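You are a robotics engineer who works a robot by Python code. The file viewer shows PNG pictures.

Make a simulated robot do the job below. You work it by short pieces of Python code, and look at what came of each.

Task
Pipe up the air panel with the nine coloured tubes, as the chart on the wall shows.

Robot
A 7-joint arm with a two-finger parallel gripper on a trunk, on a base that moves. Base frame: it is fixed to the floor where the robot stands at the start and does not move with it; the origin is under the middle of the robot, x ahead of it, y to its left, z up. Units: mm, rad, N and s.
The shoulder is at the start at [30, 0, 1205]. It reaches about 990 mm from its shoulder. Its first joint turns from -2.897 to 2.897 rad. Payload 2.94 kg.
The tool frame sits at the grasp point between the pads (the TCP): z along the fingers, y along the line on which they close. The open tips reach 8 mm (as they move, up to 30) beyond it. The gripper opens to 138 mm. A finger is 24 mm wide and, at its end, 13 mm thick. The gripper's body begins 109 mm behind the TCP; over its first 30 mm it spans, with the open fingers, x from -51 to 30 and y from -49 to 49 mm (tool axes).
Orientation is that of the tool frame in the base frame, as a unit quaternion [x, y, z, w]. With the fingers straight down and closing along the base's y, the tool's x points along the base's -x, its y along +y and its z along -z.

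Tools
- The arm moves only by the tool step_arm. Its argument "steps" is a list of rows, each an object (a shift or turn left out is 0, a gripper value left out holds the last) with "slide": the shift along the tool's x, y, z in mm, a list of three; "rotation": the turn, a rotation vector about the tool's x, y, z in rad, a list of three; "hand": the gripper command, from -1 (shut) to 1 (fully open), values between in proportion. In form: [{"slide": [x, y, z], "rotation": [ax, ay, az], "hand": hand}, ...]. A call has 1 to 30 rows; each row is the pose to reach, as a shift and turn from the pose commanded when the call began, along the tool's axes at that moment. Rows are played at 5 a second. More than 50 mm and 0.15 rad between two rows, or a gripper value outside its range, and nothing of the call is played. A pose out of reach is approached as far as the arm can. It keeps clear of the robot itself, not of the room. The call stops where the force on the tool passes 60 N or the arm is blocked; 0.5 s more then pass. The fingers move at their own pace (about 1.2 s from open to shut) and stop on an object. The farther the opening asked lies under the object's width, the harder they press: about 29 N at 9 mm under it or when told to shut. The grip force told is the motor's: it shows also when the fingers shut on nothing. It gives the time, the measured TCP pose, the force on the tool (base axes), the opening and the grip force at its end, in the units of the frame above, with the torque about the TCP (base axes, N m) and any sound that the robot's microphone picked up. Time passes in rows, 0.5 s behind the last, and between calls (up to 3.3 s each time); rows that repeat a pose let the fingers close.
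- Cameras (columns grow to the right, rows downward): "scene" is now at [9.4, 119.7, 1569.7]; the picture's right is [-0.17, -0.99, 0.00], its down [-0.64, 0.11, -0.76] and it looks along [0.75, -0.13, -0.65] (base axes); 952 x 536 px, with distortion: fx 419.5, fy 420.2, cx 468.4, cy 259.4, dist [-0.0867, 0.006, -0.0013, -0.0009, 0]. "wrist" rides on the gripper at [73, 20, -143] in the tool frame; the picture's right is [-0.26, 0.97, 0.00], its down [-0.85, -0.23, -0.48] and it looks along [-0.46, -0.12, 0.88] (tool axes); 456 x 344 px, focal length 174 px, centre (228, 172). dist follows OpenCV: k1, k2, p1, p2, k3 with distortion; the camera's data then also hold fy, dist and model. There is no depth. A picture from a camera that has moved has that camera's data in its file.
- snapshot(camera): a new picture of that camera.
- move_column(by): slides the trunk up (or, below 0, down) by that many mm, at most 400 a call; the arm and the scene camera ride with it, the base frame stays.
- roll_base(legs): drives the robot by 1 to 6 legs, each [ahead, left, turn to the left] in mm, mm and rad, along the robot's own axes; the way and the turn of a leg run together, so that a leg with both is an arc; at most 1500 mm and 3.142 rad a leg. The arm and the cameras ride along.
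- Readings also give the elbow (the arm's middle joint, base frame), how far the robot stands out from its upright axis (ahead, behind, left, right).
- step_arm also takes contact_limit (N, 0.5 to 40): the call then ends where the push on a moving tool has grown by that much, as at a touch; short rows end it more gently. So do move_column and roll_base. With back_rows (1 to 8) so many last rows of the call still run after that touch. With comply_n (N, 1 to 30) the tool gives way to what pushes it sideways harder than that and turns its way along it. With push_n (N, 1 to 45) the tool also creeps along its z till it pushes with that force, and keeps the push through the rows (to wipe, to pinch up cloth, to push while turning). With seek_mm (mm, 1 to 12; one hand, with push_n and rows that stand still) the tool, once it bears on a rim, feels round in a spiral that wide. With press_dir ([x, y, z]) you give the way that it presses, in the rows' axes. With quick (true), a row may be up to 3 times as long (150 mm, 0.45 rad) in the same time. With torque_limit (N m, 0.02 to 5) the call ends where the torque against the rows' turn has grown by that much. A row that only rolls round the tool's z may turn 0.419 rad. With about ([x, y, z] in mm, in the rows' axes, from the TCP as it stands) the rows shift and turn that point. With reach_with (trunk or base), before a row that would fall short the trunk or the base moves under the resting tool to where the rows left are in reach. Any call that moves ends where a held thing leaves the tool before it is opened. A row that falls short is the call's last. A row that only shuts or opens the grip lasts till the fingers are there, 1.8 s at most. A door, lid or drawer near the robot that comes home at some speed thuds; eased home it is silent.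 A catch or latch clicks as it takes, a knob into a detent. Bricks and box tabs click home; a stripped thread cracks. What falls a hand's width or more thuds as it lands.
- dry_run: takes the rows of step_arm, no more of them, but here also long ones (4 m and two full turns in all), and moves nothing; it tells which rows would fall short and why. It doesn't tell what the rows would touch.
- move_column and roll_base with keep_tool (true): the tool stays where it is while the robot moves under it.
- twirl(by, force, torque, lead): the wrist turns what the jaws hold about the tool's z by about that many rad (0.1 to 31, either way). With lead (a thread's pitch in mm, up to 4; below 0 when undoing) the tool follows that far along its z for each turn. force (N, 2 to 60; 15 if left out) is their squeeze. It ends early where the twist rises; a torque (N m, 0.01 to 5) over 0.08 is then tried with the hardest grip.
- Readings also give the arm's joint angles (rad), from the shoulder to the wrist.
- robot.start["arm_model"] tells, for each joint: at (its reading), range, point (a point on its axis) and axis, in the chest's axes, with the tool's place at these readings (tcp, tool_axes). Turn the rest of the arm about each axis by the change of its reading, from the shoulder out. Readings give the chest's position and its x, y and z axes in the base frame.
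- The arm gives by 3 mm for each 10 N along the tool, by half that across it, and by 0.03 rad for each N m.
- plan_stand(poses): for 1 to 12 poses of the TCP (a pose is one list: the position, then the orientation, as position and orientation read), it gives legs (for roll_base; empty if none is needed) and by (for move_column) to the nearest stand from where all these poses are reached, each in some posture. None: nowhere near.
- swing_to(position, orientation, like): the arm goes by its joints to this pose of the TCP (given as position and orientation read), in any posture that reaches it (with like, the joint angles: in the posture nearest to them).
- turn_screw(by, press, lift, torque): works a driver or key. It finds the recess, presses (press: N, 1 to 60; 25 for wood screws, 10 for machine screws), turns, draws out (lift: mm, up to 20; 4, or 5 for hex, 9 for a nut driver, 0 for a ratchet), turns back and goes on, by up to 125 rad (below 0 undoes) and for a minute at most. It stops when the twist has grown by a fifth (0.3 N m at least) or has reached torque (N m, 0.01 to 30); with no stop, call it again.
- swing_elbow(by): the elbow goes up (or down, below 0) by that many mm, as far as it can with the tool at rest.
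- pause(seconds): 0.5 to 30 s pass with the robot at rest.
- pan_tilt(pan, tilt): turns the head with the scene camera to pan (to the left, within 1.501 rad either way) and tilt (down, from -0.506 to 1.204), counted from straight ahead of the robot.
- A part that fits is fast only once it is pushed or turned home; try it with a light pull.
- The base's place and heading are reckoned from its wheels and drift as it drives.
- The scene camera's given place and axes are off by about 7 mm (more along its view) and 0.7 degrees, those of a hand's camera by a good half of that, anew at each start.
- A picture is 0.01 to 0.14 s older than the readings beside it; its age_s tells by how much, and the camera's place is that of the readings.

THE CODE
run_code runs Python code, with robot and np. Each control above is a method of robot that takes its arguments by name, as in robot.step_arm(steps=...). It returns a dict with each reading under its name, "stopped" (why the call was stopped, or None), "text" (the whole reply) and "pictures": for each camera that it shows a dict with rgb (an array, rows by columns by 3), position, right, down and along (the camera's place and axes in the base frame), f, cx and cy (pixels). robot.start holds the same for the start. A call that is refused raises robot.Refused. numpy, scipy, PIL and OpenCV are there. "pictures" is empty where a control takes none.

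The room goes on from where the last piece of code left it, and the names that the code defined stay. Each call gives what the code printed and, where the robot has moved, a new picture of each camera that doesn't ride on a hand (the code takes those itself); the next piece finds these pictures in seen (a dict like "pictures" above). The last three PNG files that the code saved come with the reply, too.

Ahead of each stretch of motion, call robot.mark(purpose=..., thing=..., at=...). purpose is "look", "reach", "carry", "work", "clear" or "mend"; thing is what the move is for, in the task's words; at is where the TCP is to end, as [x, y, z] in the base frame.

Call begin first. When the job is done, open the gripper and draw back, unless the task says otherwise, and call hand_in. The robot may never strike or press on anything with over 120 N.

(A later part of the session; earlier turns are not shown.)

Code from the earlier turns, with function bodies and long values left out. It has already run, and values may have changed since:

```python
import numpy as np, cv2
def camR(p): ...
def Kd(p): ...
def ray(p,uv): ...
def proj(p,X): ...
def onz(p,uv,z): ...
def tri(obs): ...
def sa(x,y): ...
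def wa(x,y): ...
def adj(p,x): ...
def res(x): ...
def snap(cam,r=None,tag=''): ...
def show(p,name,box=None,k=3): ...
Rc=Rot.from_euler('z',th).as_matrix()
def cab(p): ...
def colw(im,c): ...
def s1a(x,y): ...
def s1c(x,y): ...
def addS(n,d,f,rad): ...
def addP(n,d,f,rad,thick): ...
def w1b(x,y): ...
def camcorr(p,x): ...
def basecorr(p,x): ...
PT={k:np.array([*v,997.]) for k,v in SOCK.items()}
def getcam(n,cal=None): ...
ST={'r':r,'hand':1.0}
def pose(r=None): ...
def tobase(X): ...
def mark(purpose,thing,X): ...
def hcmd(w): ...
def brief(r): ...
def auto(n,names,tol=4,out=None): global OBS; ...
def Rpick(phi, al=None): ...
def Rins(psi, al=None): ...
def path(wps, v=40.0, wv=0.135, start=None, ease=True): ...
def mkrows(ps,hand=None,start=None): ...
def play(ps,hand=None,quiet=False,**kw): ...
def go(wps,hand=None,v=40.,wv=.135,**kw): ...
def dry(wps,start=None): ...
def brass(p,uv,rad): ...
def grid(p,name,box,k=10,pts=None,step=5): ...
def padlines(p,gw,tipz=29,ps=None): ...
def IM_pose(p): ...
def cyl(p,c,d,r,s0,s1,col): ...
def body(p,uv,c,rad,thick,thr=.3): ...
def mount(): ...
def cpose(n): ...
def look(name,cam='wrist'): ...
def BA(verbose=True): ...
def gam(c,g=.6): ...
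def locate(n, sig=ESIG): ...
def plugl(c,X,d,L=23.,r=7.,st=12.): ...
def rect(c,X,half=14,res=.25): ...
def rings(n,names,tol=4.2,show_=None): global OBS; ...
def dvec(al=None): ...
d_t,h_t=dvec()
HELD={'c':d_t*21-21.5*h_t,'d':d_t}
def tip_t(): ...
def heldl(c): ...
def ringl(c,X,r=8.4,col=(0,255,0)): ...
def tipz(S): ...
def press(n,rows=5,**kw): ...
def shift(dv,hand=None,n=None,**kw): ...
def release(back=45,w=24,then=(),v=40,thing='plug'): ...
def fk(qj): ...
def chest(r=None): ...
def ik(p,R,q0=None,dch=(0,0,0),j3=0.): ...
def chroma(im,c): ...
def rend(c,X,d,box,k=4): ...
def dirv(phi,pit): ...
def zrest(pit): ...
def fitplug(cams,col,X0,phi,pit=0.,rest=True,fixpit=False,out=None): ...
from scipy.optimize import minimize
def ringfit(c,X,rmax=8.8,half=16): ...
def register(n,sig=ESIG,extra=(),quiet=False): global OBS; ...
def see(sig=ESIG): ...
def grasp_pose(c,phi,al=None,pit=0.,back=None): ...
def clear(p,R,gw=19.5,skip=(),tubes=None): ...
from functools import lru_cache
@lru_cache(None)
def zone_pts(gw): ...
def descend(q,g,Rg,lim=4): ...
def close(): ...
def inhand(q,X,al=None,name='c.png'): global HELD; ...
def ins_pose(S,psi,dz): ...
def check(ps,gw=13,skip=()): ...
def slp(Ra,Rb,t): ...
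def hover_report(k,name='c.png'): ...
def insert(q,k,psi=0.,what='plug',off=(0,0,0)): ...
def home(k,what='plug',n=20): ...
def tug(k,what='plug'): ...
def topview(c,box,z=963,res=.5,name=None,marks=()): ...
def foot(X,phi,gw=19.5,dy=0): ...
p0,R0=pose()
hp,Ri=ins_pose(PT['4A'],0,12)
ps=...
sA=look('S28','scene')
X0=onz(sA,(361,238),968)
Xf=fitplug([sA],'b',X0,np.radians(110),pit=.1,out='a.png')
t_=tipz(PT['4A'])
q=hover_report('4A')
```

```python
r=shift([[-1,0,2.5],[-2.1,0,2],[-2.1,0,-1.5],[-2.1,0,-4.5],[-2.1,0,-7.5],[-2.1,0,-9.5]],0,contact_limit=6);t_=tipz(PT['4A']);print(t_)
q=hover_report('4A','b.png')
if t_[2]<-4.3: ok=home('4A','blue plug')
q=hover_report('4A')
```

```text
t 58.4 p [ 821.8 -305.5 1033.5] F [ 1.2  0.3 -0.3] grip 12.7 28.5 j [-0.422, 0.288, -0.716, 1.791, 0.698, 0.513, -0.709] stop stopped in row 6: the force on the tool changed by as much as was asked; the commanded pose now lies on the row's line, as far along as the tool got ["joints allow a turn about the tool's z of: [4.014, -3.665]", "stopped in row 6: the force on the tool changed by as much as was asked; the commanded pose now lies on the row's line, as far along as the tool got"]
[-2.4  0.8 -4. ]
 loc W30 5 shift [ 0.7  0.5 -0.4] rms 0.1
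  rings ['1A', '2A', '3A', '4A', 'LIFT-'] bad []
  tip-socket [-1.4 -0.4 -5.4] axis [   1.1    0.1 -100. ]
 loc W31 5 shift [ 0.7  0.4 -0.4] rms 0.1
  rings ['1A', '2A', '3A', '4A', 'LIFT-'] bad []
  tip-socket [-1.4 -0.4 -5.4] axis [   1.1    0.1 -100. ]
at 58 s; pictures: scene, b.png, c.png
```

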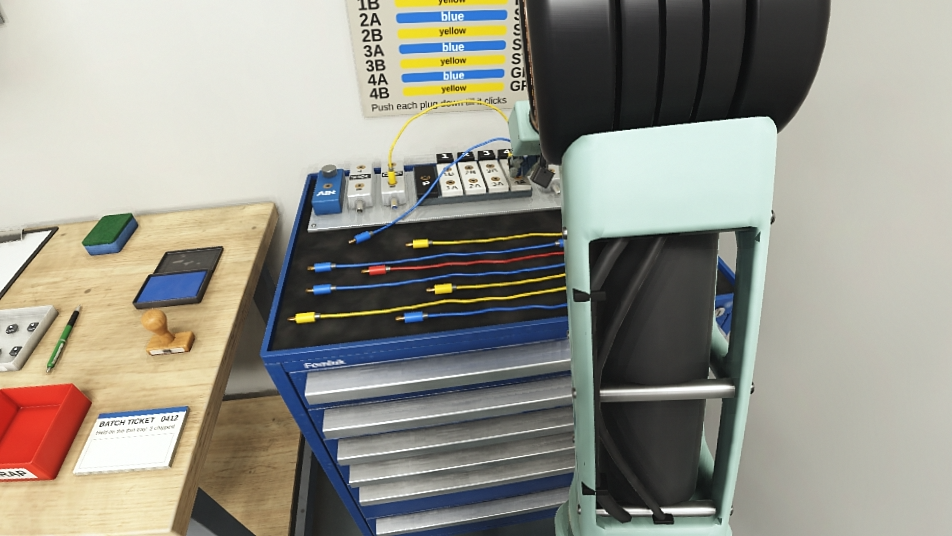

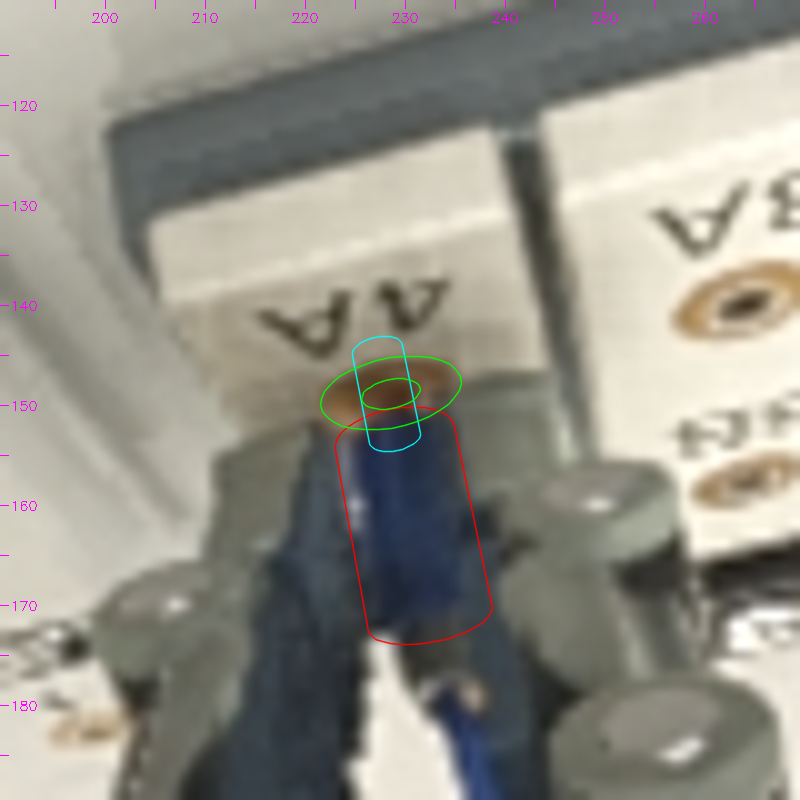

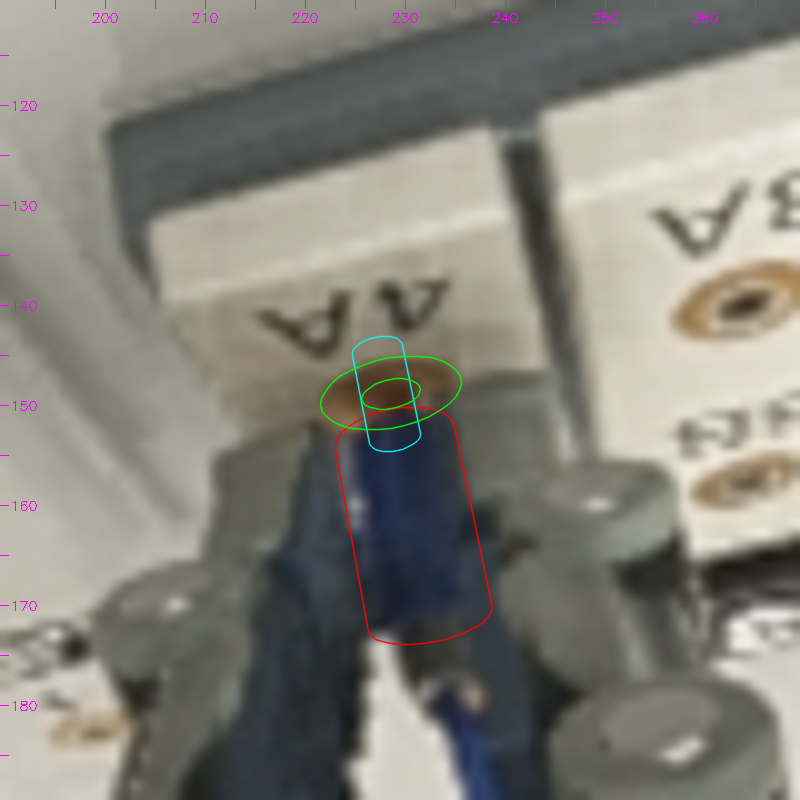

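```python
ok=home('4A','blue plug')
q=hover_report('4A');sA=look('S32','scene')
Xf=fitplug([sA],'b',*Xf,out='a.png')
```

```text
t 60.1 p [ 821.1 -306.  1026. ] F [-0.3  3.  18.8] grip 12.7 28.7 j [-0.394, 0.29, -0.682, 1.815, 0.745, 0.473, -0.759] stop None ['mean force: [-1.17, 0.7, 12.87]', "joints allow a turn about the tool's z of: [4.014, -3.665]", 'heard: snap']
  tip [ -2.2   0.5 -11.1]
t 60.8 p [ 823.5 -305.8 1027.2] F [-0.2 -0.  -8.2] grip 12.7 28.8 j [-0.417, 0.3, -0.714, 1.778, 0.684, 0.531, -0.693] stop None ["joints allow a turn about the tool's z of: [4.014, -3.665]"]
  tip [ -1.5   0.5 -10.7] Fz -8.2
HOLDS
 loc W32 4 shift [-0.5 -0.2 -0.5] rms 0.12
  rings ['1A', '2A', '3A', 'LIFT-'] bad []
  tip-socket [ -1.4  -0.2 -11.5] axis [  -0.8    0.3 -100. ]
plug b [740.7 -19.6 968.4] phi 112.0 pitch 5.8 cost 62.2
at 61 s; pictures: scene, c.png, a.png
```

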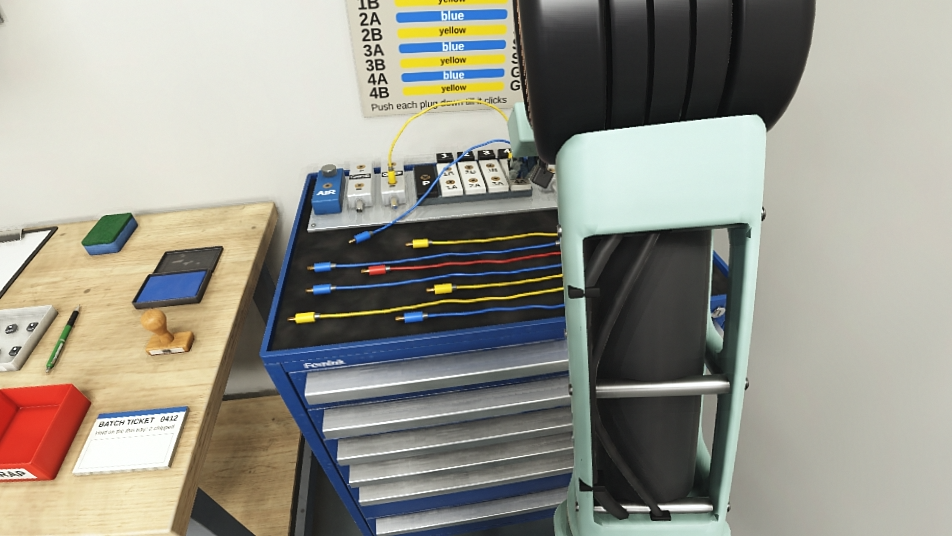

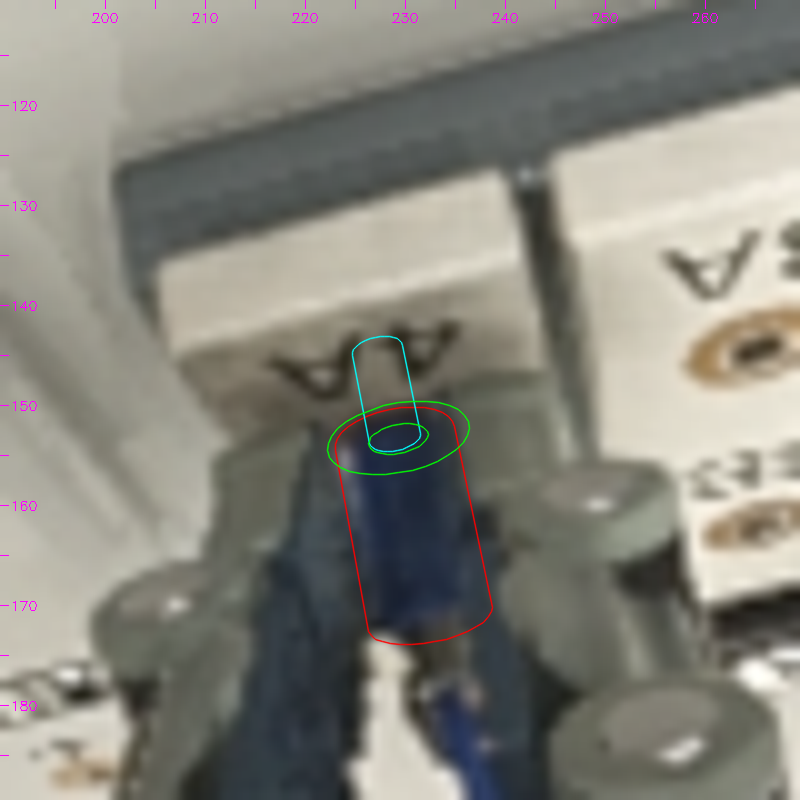

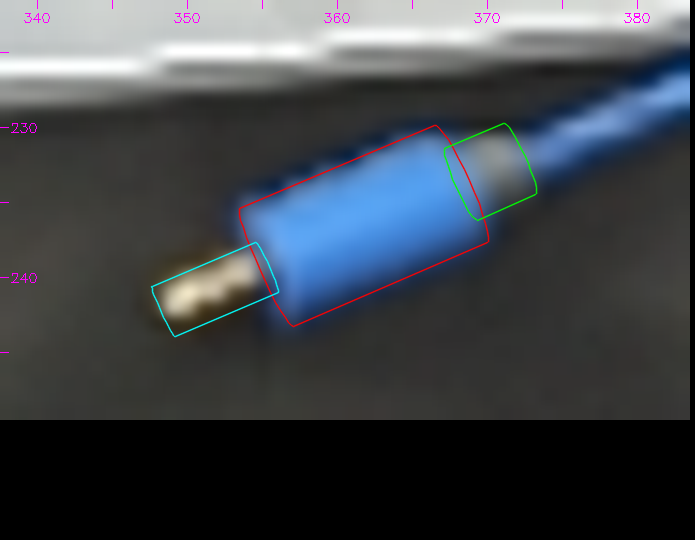

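```python
@lru_cache(None)
def arch2d(D,L=338.,N=40,gl=1/130.**3):
    ds=L/N;s=(np.arange(N)+.5)/N
    def xy(t): return np.r_[0,np.cumsum(np.cos(t))*ds],np.r_[0,np.cumsum(np.sin(t))*ds]
    def en(t):
        k=np.diff(np.r_[np.pi/2,t,-np.pi/2]);w=np.r_[2,np.ones(N-1),2];return (.5*(w*k**2).sum()/ds+gl*xy(t)[1].sum()*ds)*100
    o=minimize(en,np.pi/2-np.pi*s,method='SLSQP',constraints={'type':'eq','fun':lambda t:np.array([xy(t)[0][-1]-D,xy(t)[1][-1]])/50},options=dict(maxiter=200))
    return np.array(xy(o.x)).T
def arch(a,b):
    A,B=PT[a],PT[b];D=np.linalg.norm((B-A)[:2]);c=arch2d(round(float(D)));e=(B-A)/D;e[2]=0
    return A+[0,0,31]+np.outer(c[:,0],e)+np.outer(c[:,1],[0,0,1])
DONE=[('GRIP-','4B')]
def soft(p,R,gw=13,arches=None):
    out={}
    G=np.vstack([v for k,v in zone_pts(gw).items()]);Wd=p+G@R.T
    from scipy.spatial import cKDTree
    T=cKDTree(Wd)
    for a,b in (DONE if arches is None else arches):
        C=arch(a,b);C=np.vstack([C,(C[1:]+C[:-1])/2]);d_,_=T.query(C);out[a+'/'+b]=round(float(d_.min()-2.5),0)
    return out
A=arch('GRIP-','4B');print(A[:,2].max())
grid(sA,'b.png',(370,80,550,210),6,[(proj(sA,A),(255,0,0))])
g,Rg=grasp_pose(Xf[0],Xf[1],pit=Xf[2]);print(g,clear(g,Rg),soft(g,Rg),ik(g,Rg,[0,.6,0,1.1,.5,1.6,1.5]))
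p,R=pose();out=p-R[:,2]*45+[0,0,4]
ps=path([(out,R),(np.array([765,-215,1115.]),slp(R,Rg,.35)),(np.array([748,-90,1075.]),slp(R,Rg,.8)),(g+[0,0,24],Rg)],v=40);check(ps[3:],20);print([min(soft(*x,20).values()) for x in ps])
```

```text
1124.2372562230285
[747.2 -35.7 990.6] {'tip': (60.3, 'cylL'), 'finger': (16.3, 'top'), 'body': (40.1, 'valves'), 'cam': (109.5, 'GRIP-'), 'wrist': (84.5, 'wall')} {'GRIP-/4B': 12.0} ([-0.03, 0.74, 0.0, 1.13, 0.71, 1.58, 1.11], 0.0)
  clear {'tip': (61.5, 'cylL'), 'finger': (40.3, 'top'), 'body': (59.2, 'GRIP-'), 'cam': (131.2, 'GRIP-'), 'wrist': (84.5, 'wall')}
[60.0, 76.0, 83.0, 87.0, 89.0, 87.0, 86.0, 84.0, 83.0, 81.0, 71.0, 54.0, 37.0, 22.0, 17.0]
at 61 s; pictures: b.png
```

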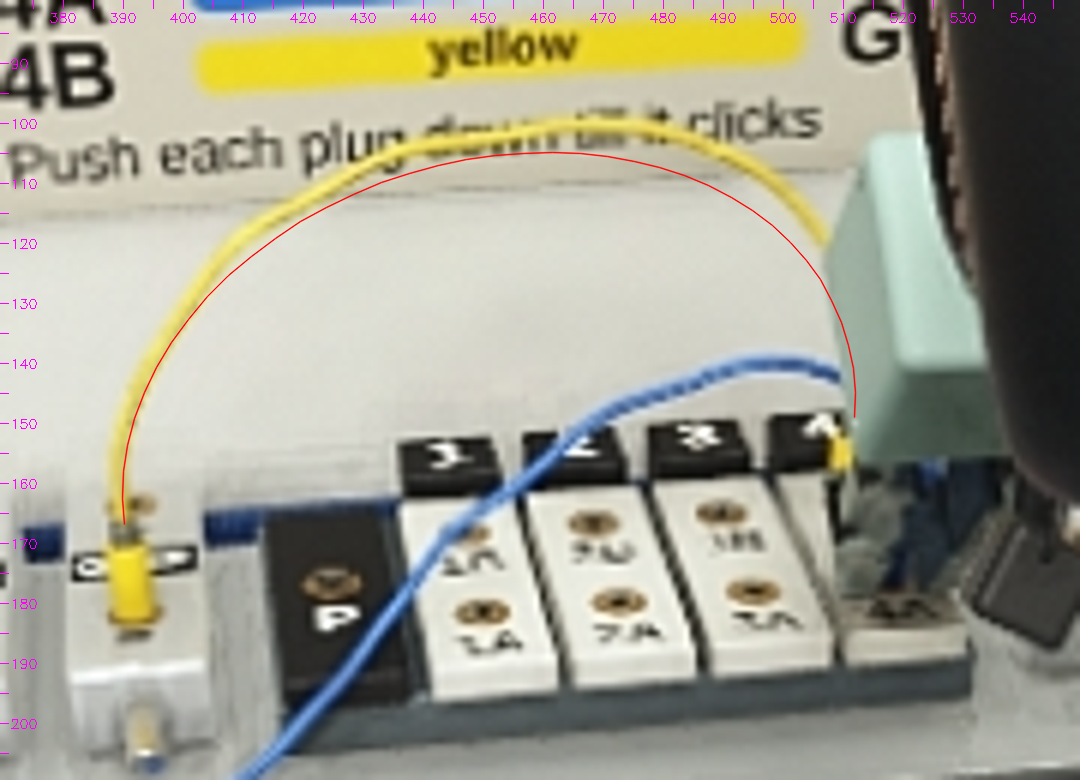

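```python
_a2=arch2d
def arch(a,b):
    A,B=PT[a],PT[b];D=np.linalg.norm((B-A)[:2]);c=_a2(round(float(D)),350.);e=(B-A)/D;e[2]=0
    return A+[0,0,31]+np.outer(c[:,0],e)+np.outer(c[:,1],[0,0,1])
release(thing='blue plug in 4A',w=22)
mark('reach','free end of the blue tube',g)
play(ps,20.5)
q=see();s=look('Sx','scene');show(q,'a.png')
Xf=fitplug([q,sA],'b',*Xf,out='c.png')
grid(gam(s),'b.png',(330,170,450,260),9,plugl(s,Xf[0],dirv(*Xf[1:])))
```

```text
t 66.1 p [ 747.3  -36.9 1017.2] F [-0.4 -0.9 -0.9] grip 20.7 0.2 j [-0.36, 0.792, -0.648, 1.103, 1.093, 1.812, 0.988] stop None ["joints allow a turn about the tool's z of: [2.094, -4.189]"]
 loc W33 4 shift [ 1.4  0.8 -0.7] rms 0.14
  rings ['AIR', 'SHOE-', 'SHOE+', 'GRIP+'] bad []
plug b [743.  -19.6 967.4] phi 117.8 pitch -0.5 cost 157.8
at 66 s; pictures: scene, a.png, c.png, b.png
```

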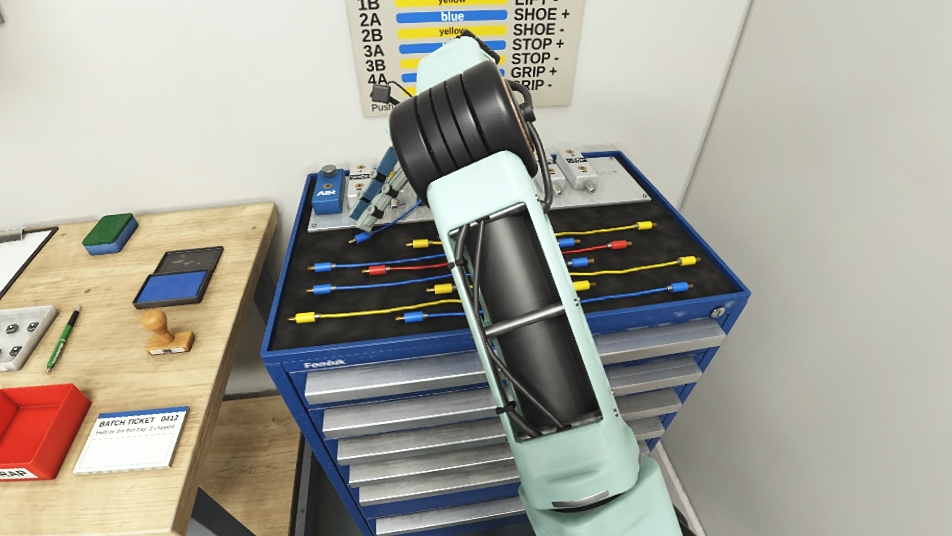

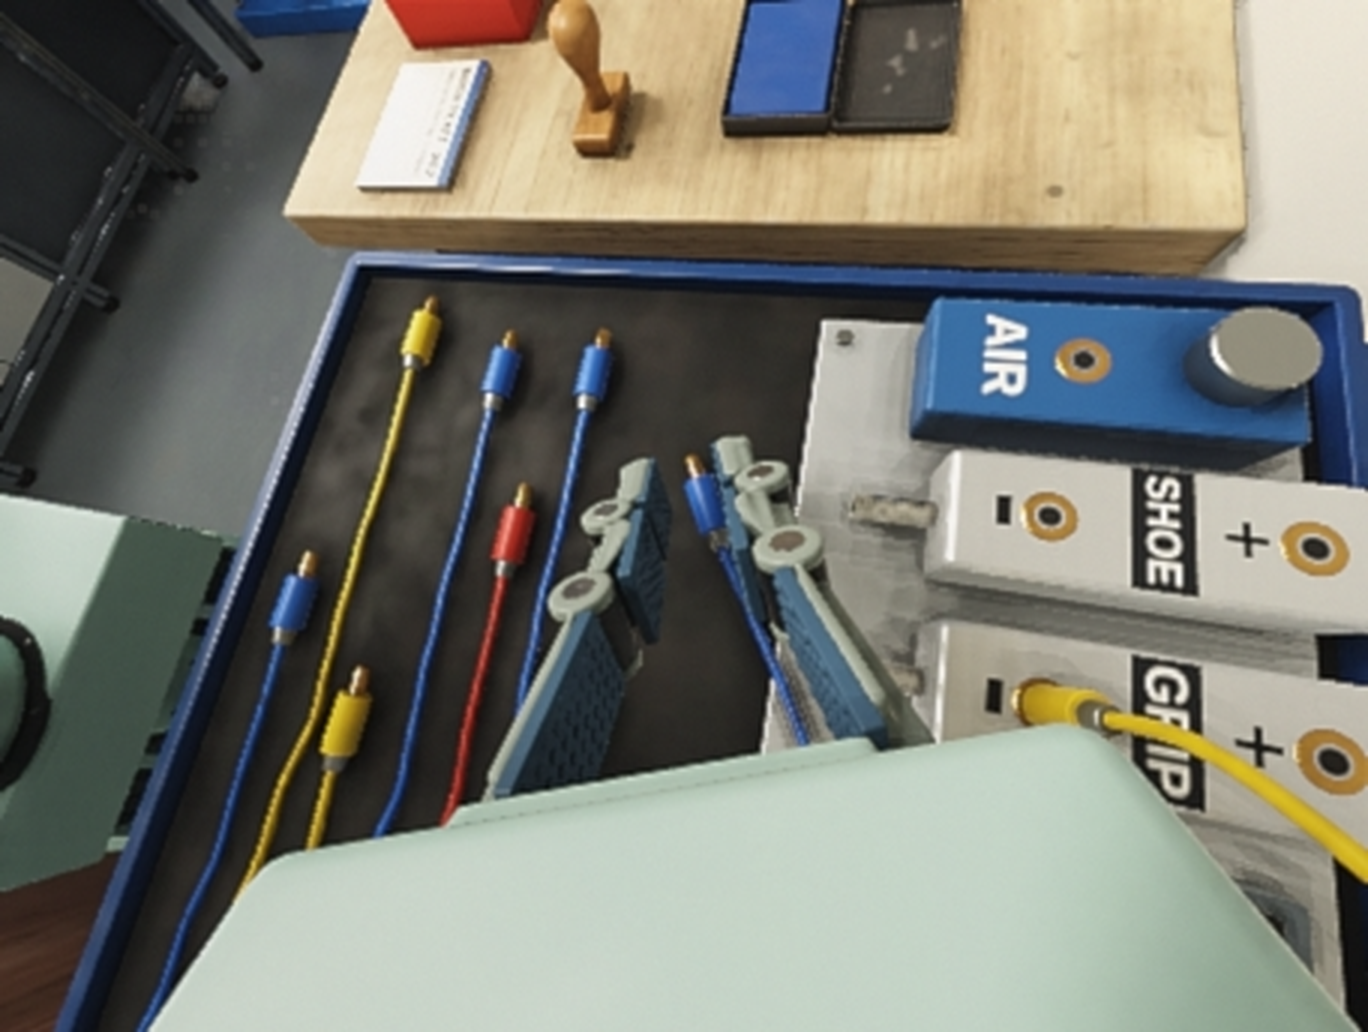

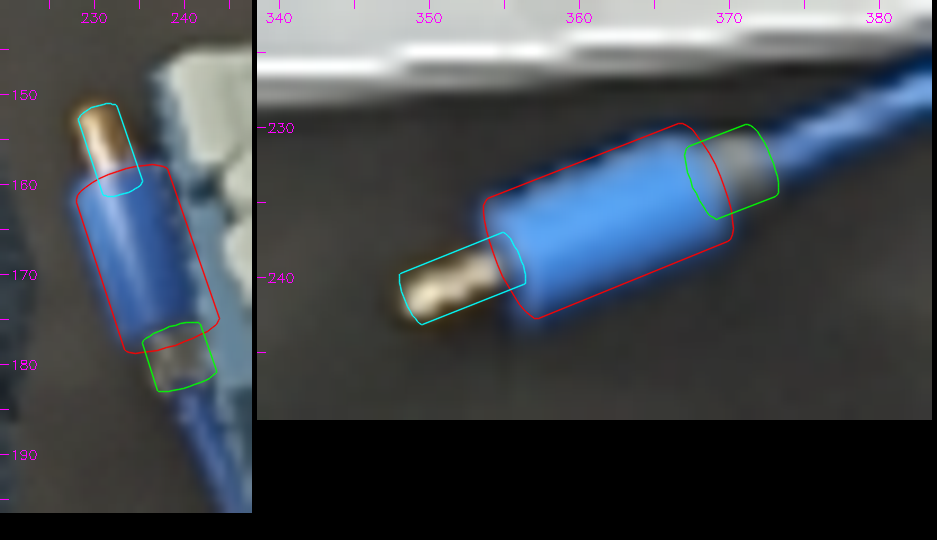

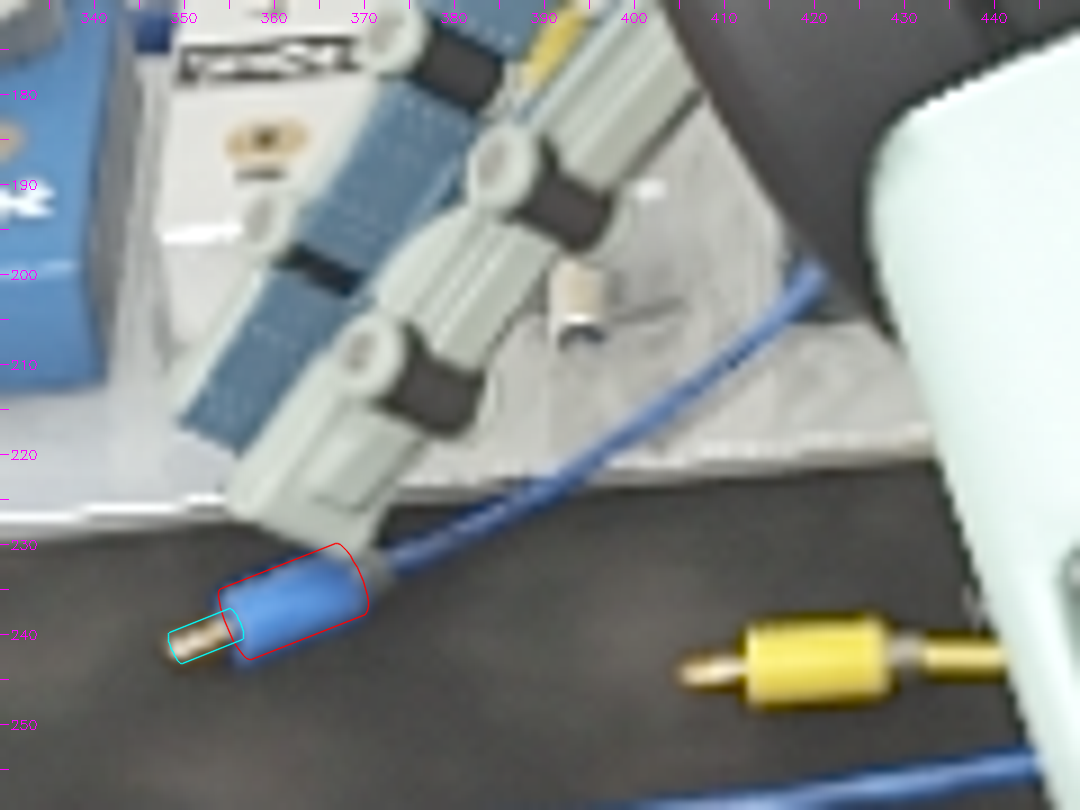

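```python
for al in(40,44,48):
    g,Rg=grasp_pose(Xf[0],Xf[1],al=np.radians(al),back=.7);print(al,g,clear(g,Rg),soft(g,Rg,20))
for al in (40,46):
    dt,ht=dvec(np.radians(al));g,Rg=grasp_pose([0,0,0],0,al=np.radians(al),back=.7);HELD={'c':-Rg.T@g,'d':dt}
    for psi in(-20,-30,-40,-50,-60):
        p_,R_=ins_pose(PT['GRIP+'],np.radians(psi),-12);print(al,psi,soft(p_,R_,22),min(clear(p_,R_,22)[k] for k in('finger','body','cam','wrist')),ik(p_,R_))
```

```text
40 [752.4 -37.5 987.7] {'tip': (55.4, 'cylL'), 'finger': (12.4, 'top'), 'body': (25.3, 'valves'), 'cam': (95.1, 'GRIP-'), 'wrist': (48.0, 'wall')} {'GRIP-/4B': 1.0}
44 [752.1 -36.8 988.6] {'tip': (55.5, 'cylL'), 'finger': (14.0, 'top'), 'body': (33.1, 'GRIP-'), 'cam': (101.9, 'GRIP-'), 'wrist': (54.4, 'wall')} {'GRIP-/4B': 0.0}
48 [751.7 -36.1 989.4] {'tip': (55.7, 'cylL'), 'finger': (15.5, 'top'), 'body': (34.6, 'GRIP-'), 'cam': (108.8, 'GRIP-'), 'wrist': (61.4, 'wall')} {'GRIP-/4B': 1.0}
40 -20 {'GRIP-/4B': -1.0} (19.7, 'GRIP-') ([-0.38, 0.63, -0.0, 1.19, -0.6, 0.87, 1.03], 0.0)
40 -30 {'GRIP-/4B': 3.0} (15.8, 'GRIP-') ([-0.42, 0.72, -0.0, 1.04, -0.65, 1.04, 1.19], 0.0)
40 -40 {'GRIP-/4B': 11.0} (14.9, 'GRIP-') ([-0.45, 0.84, -0.0, 0.82, -0.67, 1.24, 1.3], 0.0)
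40 -50 {'GRIP-/4B': 19.0} (18.0, 'GRIP-') ([-0.46, 1.05, -0.0, 0.41, -0.68, 1.51, 1.33], 0.0)
40 -60 {'GRIP-/4B': 26.0} (19.4, 'wall') ([-0.51, 1.18, -0.43, 0.19, -0.29, 1.63, 1.37], 20.8)
46 -20 {'GRIP-/4B': -2.0} (15.0, 'GRIP-') ([-0.41, 0.59, -0.0, 1.31, -0.79, 0.77, 1.22], 0.0)
46 -30 {'GRIP-/4B': 2.0} (11.4, 'GRIP-') ([-0.45, 0.68, -0.0, 1.16, -0.81, 0.96, 1.35], 0.0)
46 -40 {'GRIP-/4B': 11.0} (11.8, 'GRIP-') ([-0.48, 0.8, -0.0, 0.94, -0.81, 1.17, 1.42], 0.0)
46 -50 {'GRIP-/4B': 19.0} (16.6, 'GRIP-') ([-0.5, 0.99, -0.0, 0.6, -0.79, 1.42, 1.44], 0.0)
46 -60 {'GRIP-/4B': 26.0} (20.6, 'wall') ([-0.54, 1.21, -0.39, 0.19, -0.44, 1.63, 1.4], 15.9)
at 66 s; pictures: none, as the robot has not moved
```

```python
AL=np.radians(44)
g,Rg=grasp_pose(Xf[0],Xf[1],al=AL,back=.7)
r=descend(q,g,Rg)
if abs(pose()[0][2]-g[2])<2.5: close()
q=see();inhand(q,Xf[0],AL);show(q,'b.png')
```

```text
t 67.6 p [753.1 -36.9 989.4] F [0.3 0.8 1. ] grip 20.7 0.1 j [-0.274, 0.888, -0.531, 0.988, 1.049, 1.852, 0.939] stop None ["joints allow a turn about the tool's z of: [2.094, -4.189]"]
  off [ 1.1 -0.   0.8]
t 68.6 p [752.9 -37.7 987.9] F [-0.8  0.4  1.1] grip 12.7 29.2 j [-0.274, 0.888, -0.531, 0.99, 1.049, 1.852, 0.937] stop None ['mean force: [-0.54, -0.61, 1.37]', "joints allow a turn about the tool's z of: [2.094, -4.189]"]
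 loc W34 2 shift [-0.7 -1.  -0.4] rms 0.1
  rings ['AIR', 'SHOE-'] bad []
  in hand d,h,y 20.0 -20.2 -0.2
at 69 s; pictures: scene, c.png, b.png
```

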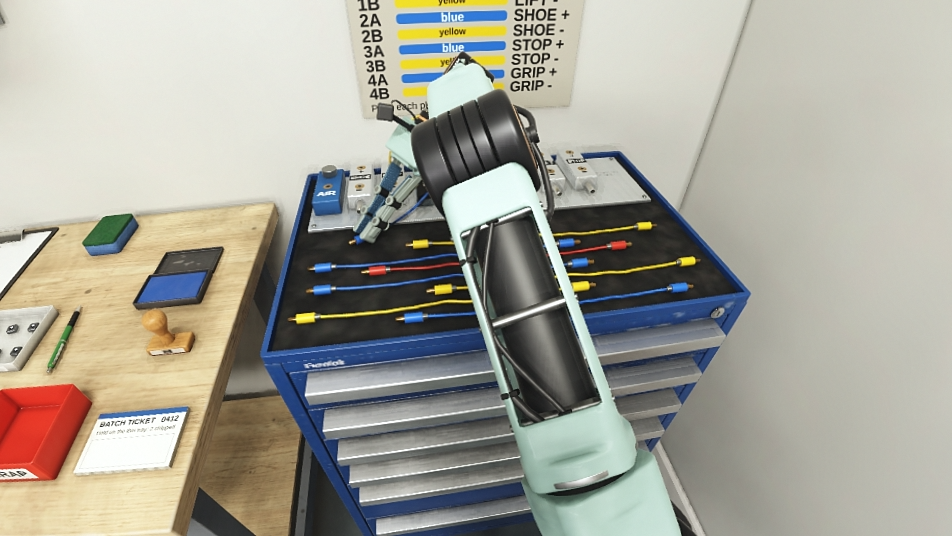

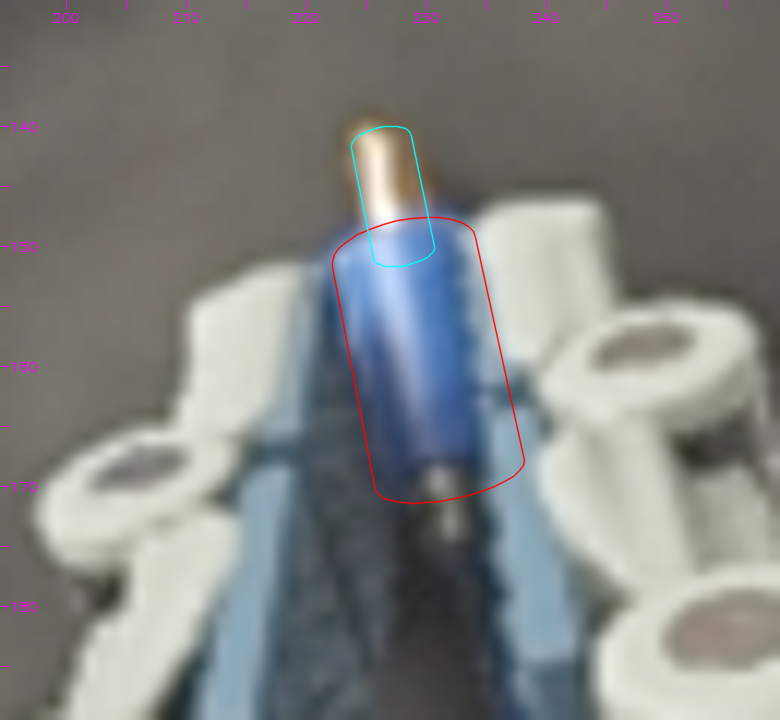

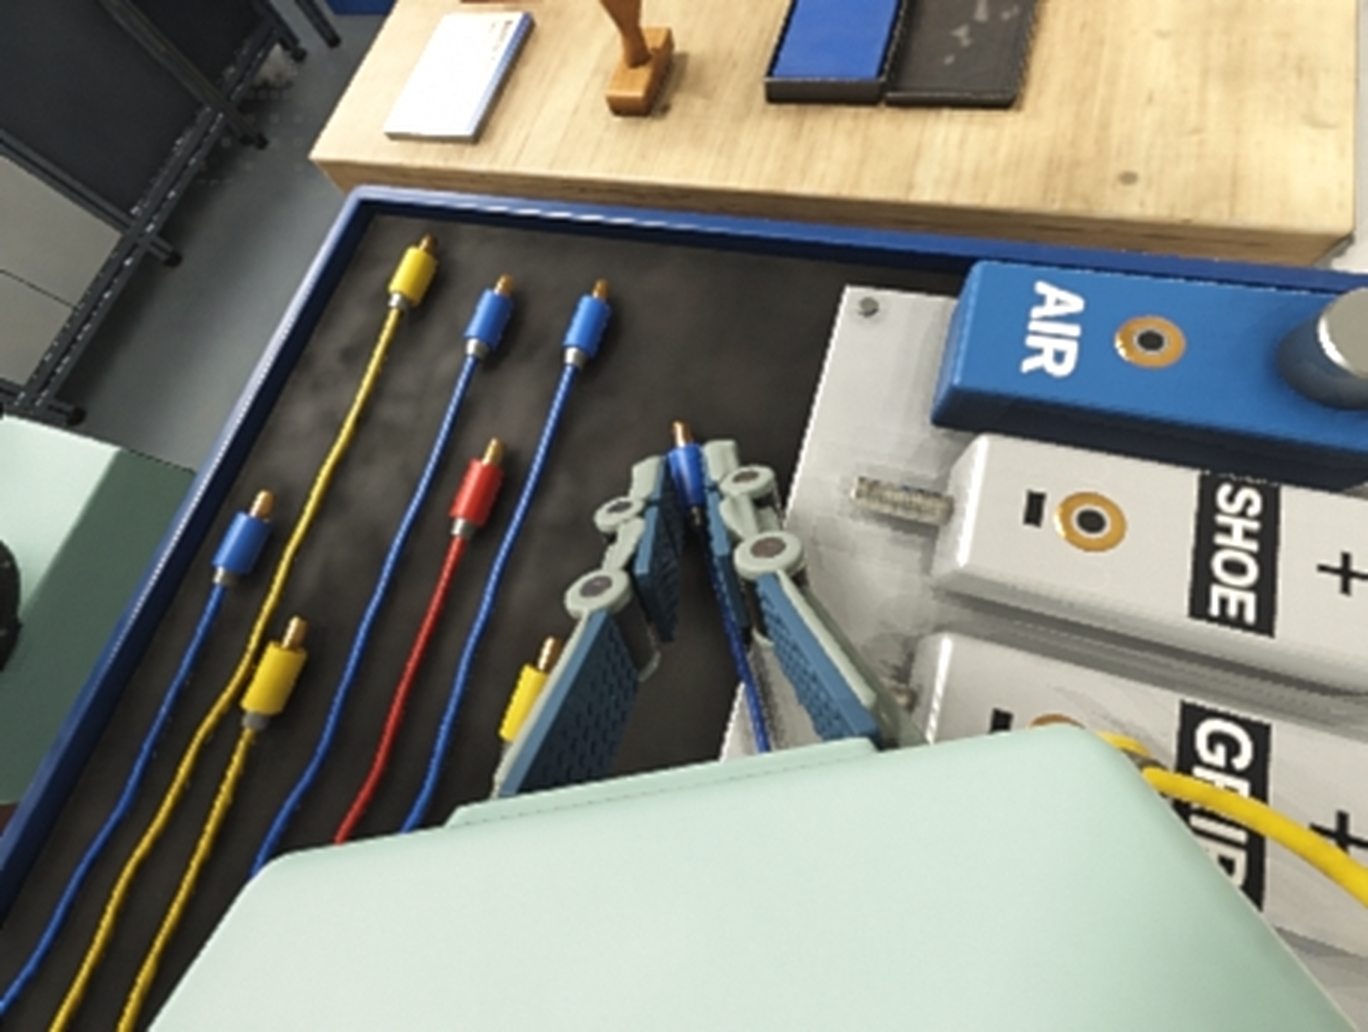

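```python
dt,ht=dvec(AL);HELD['c']=dt*20.3-ht*(20.2+1.0)
def tp(tip,R): return np.array(tip,float)-R@tip_t(),R
PSI=np.radians(-38)
p0,R0=pose();hp,Ri=ins_pose(PT['GRIP+'],PSI,12)
ps=path([(p0+[-3,0,32],slp(R0,Ri,.05)),tp((770,-35,1040),slp(R0,Ri,.6)),tp((855,-32,1052),Ri),tp((920,-62,1045),Ri),tp((932,-75,1022),Ri),(hp,Ri)],v=35)
check(ps[2:]);print([min(soft(*x,13).values()) for x in ps])
mark('carry','blue tube to GRIP +',ins_pose(PT['GRIP+'],PSI,-12)[0])
play(ps,0)
q=hover_report('GRIP+');show(q,'a.png');show(look('Sx','scene'),'b.png',(290,60,690,330),3.5)
```

```text
clear {'tip': (25.4, 'wall'), 'finger': (29.5, 'GRIP-'), 'body': (67.2, 'wall'), 'cam': (84.0, 'cylL'), 'wrist': (89.8, 'wall')}
[1.0, 24.0, 43.0, 62.0, 83.0, 82.0, 76.0, 68.0, 62.0, 56.0, 47.0, 37.0, 27.0, 25.0, 20.0, 17.0]
t 72.3 p [ 916.8  -61.1 1053.8] F [-0.7 -0.3  0.5] grip 12.7 28.5 j [-0.84, 0.932, -0.951, 0.878, 0.099, 1.101, 0.977] stop None ["joints allow a turn about the tool's z of: [2.269, -4.189]"]
 loc W35 4 shift [-0.1  0.9 -0.8] rms 0.16
  rings ['SHOE-', 'SHOE+', 'GRIP+', 'P'] bad []
  tip-socket [ 0.7  1.1 12.8] axis [  -0.2    0.2 -100. ]
at 72 s; pictures: scene, c.png, a.png, b.png
```

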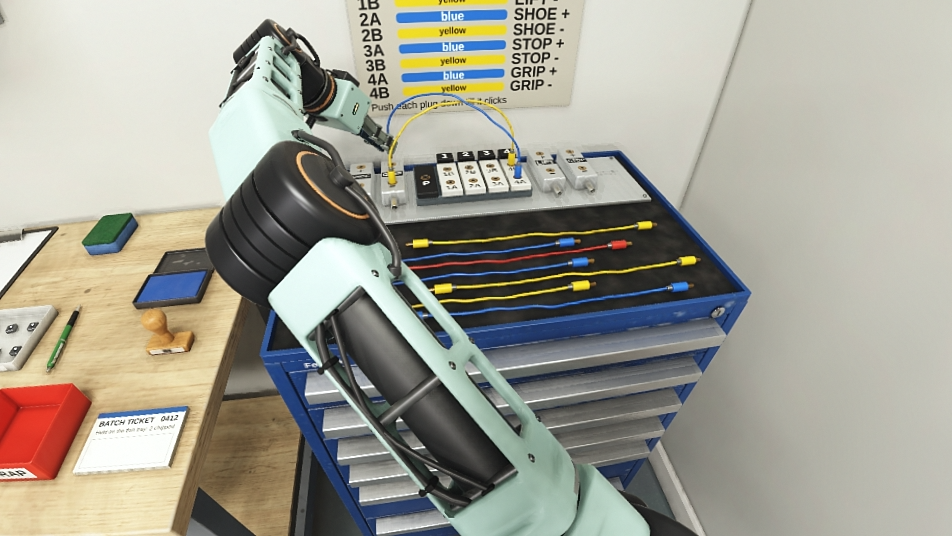

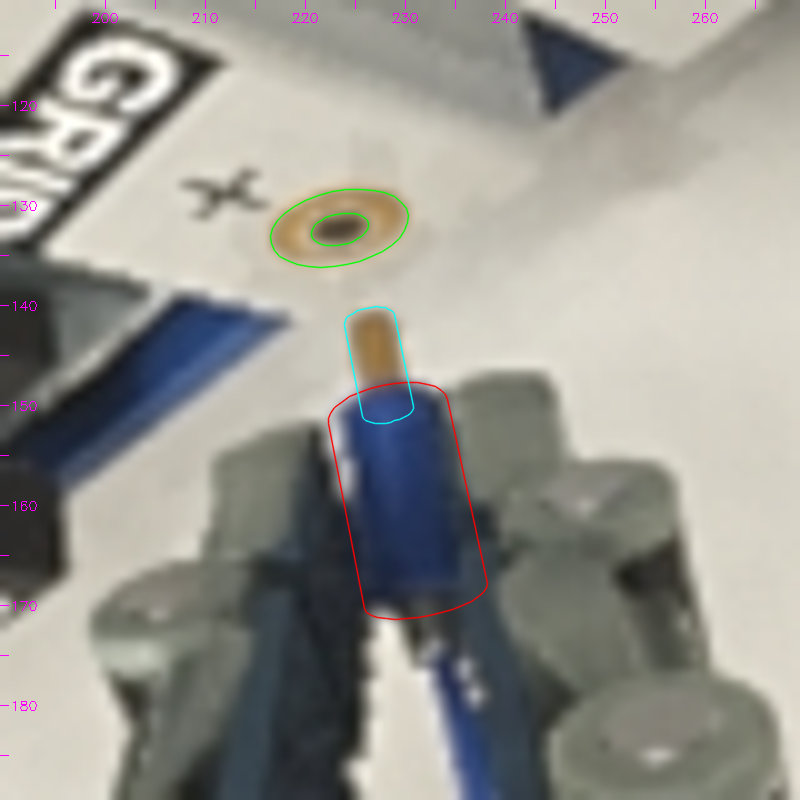

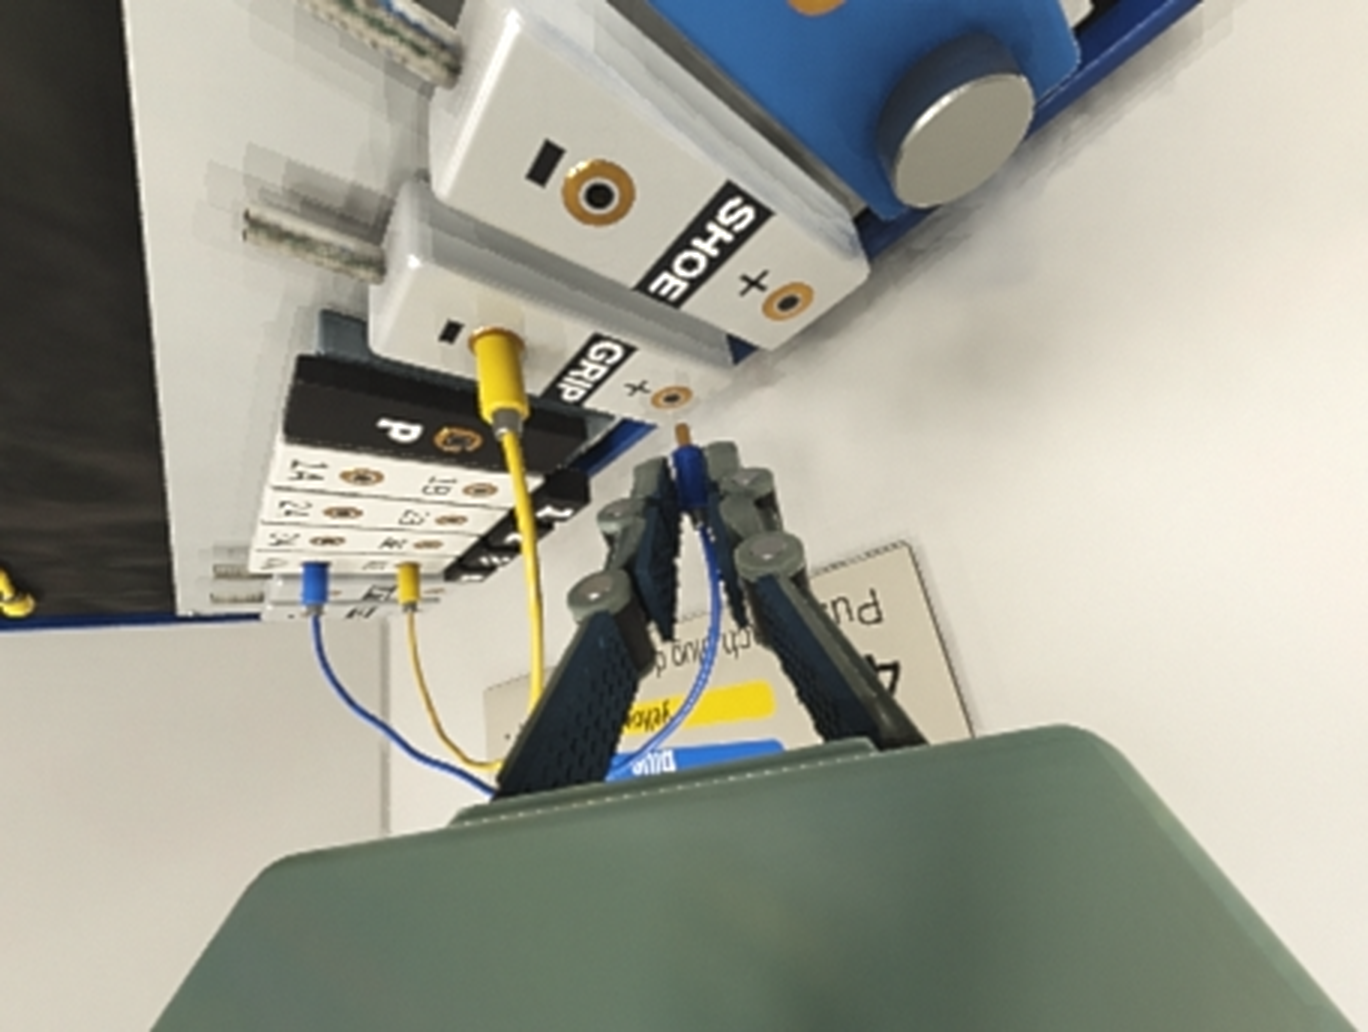

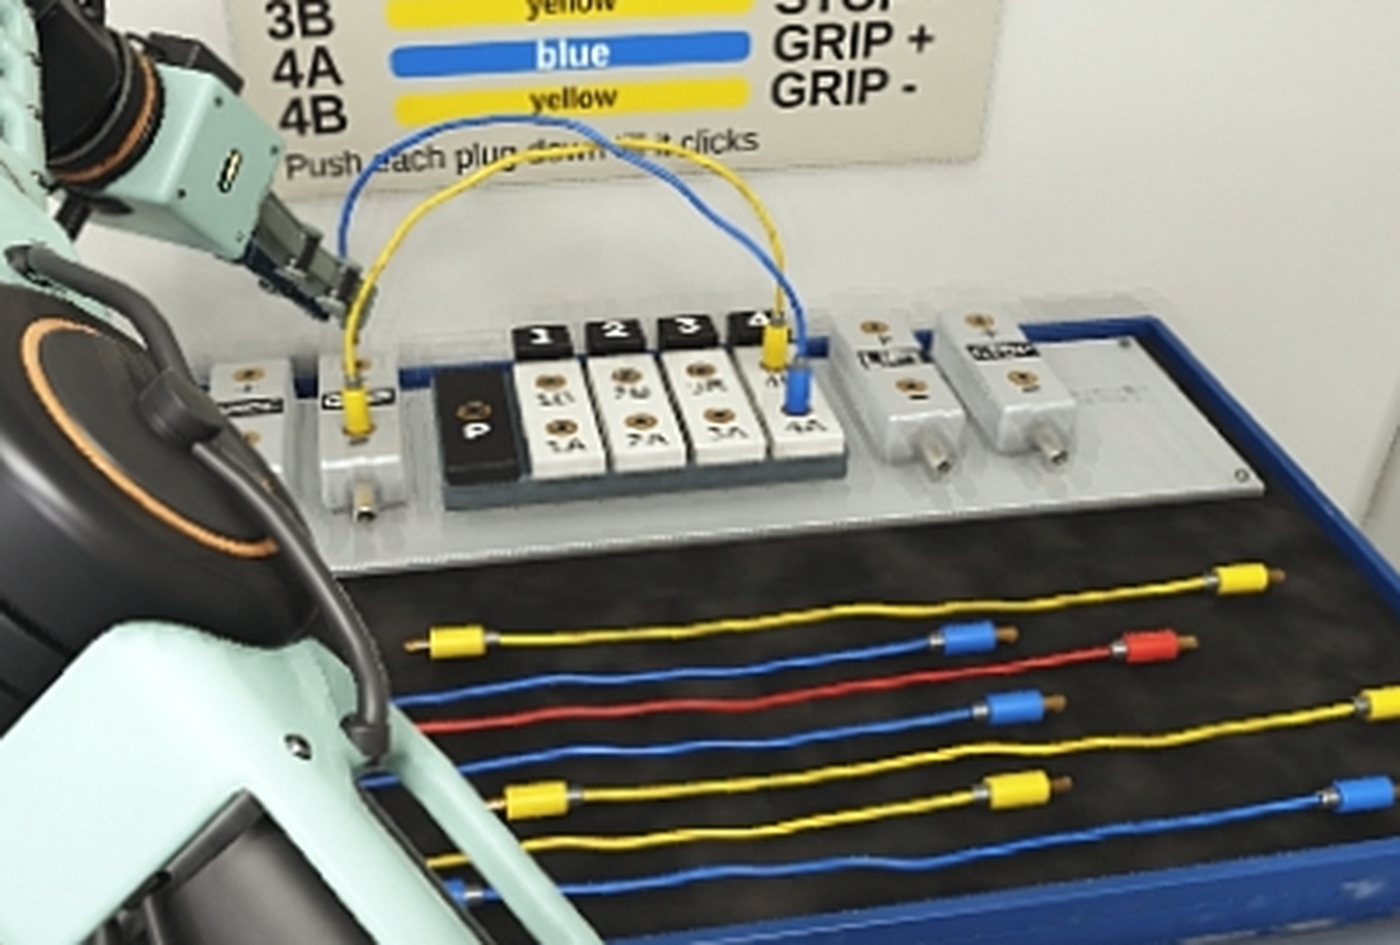

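```python
HELD['c'][1]=.25
def cam_tip(k):
    q=see();P0,R0=q['pose'];t_=P0+R0@tip_t()-PT[k];print('  cam tip',t_,' reading',tipz(PT[k]));return q,t_
def insert(q,k,psi=0.,what='plug',off=(0,0,0)):
    S=PT[k]+np.array(off,float)
    mark('work','press the %s into %s'%(what,k),ins_pose(S,psi,-12)[0])
    P0,R0=q['pose'];z0=(P0+R0@tip_t()-S)[2]
    zs=[z for z in(20,15,10,6,2.5,-1,-4.5,-8,-10) if z<z0-2]
    r=robot.step_arm(steps=mkrows([ins_pose(S,psi,z) for z in zs],0,q['pose']),contact_limit=6);ST['r']=r;brief(r)
    q,t_=cam_tip(k)
    if t_[2]>-3.2: print('NOT IN');return False
    return home(k,what)
_brief=brief
def brief(r):
    p,R=pose(r)
    extra=[l for l in r['text'].split('\n') if not any(l.startswith(k) for k in('time','position','orientation','contact_force','wrist_torque','grip_','joint','elbow','trunk tr','robot x','stands','chest','head pan','stopped'))]
    print('t',r['time'],'p',p,'F',np.array(r['contact_force'])@Rc,'grip',r['grip_width'],r['grip_force'],'j',np.round(r['joint angles'],2).tolist(),'stop',(r['stopped'] or '')[:70],extra)
ok=insert(q,'GRIP+',PSI,'blue plug')
q=hover_report('GRIP+')
```

```text
t 74.4 p [ 915.6  -62.  1035.9] F [ 1.2 -0.9  0.4] grip 12.7 29.2 j [-0.86, 0.94, -0.95, 0.94, 0.09, 1.05, 0.99] stop stopped in row 7: the force on the tool changed by as much as was aske []
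 loc W36 3 shift [-0.5  1.  -0.5] rms 0.21
  rings ['SHOE-', 'SHOE+', 'GRIP+'] bad []
  cam tip [-0.9  0.3 -5.2]  reading [ 0.1  0.  -3.4]
t 76.2 p [ 913.4  -61.1 1028.4] F [-1.6  1.2 17.8] grip 12.7 28.9 j [-0.89, 0.94, -0.96, 0.98, 0.08, 1.0, 1.01] stop  ['mean force: [-0.21, 0.36, 12.85]', 'heard: snap']
  tip [ -1.1   0.5 -10.3]
t 76.9 p [ 915.2  -61.5 1028.3] F [ 0.8 -0.1 -6. ] grip 12.7 28.8 j [-0.86, 0.94, -0.94, 0.95, 0.09, 1.05, 1.0] stop  []
  tip [ -0.8   0.4 -11.1] Fz -6.0
HOLDS
 loc W37 4 shift [-0.1  0.6 -0.3] rms 0.15
  rings ['AIR', 'SHOE-', 'SHOE+', 'P'] bad []
  tip-socket [ -0.9   0.4 -11.6] axis [  -0.8   -0.1 -100. ]
at 77 s; pictures: scene, c.png
```

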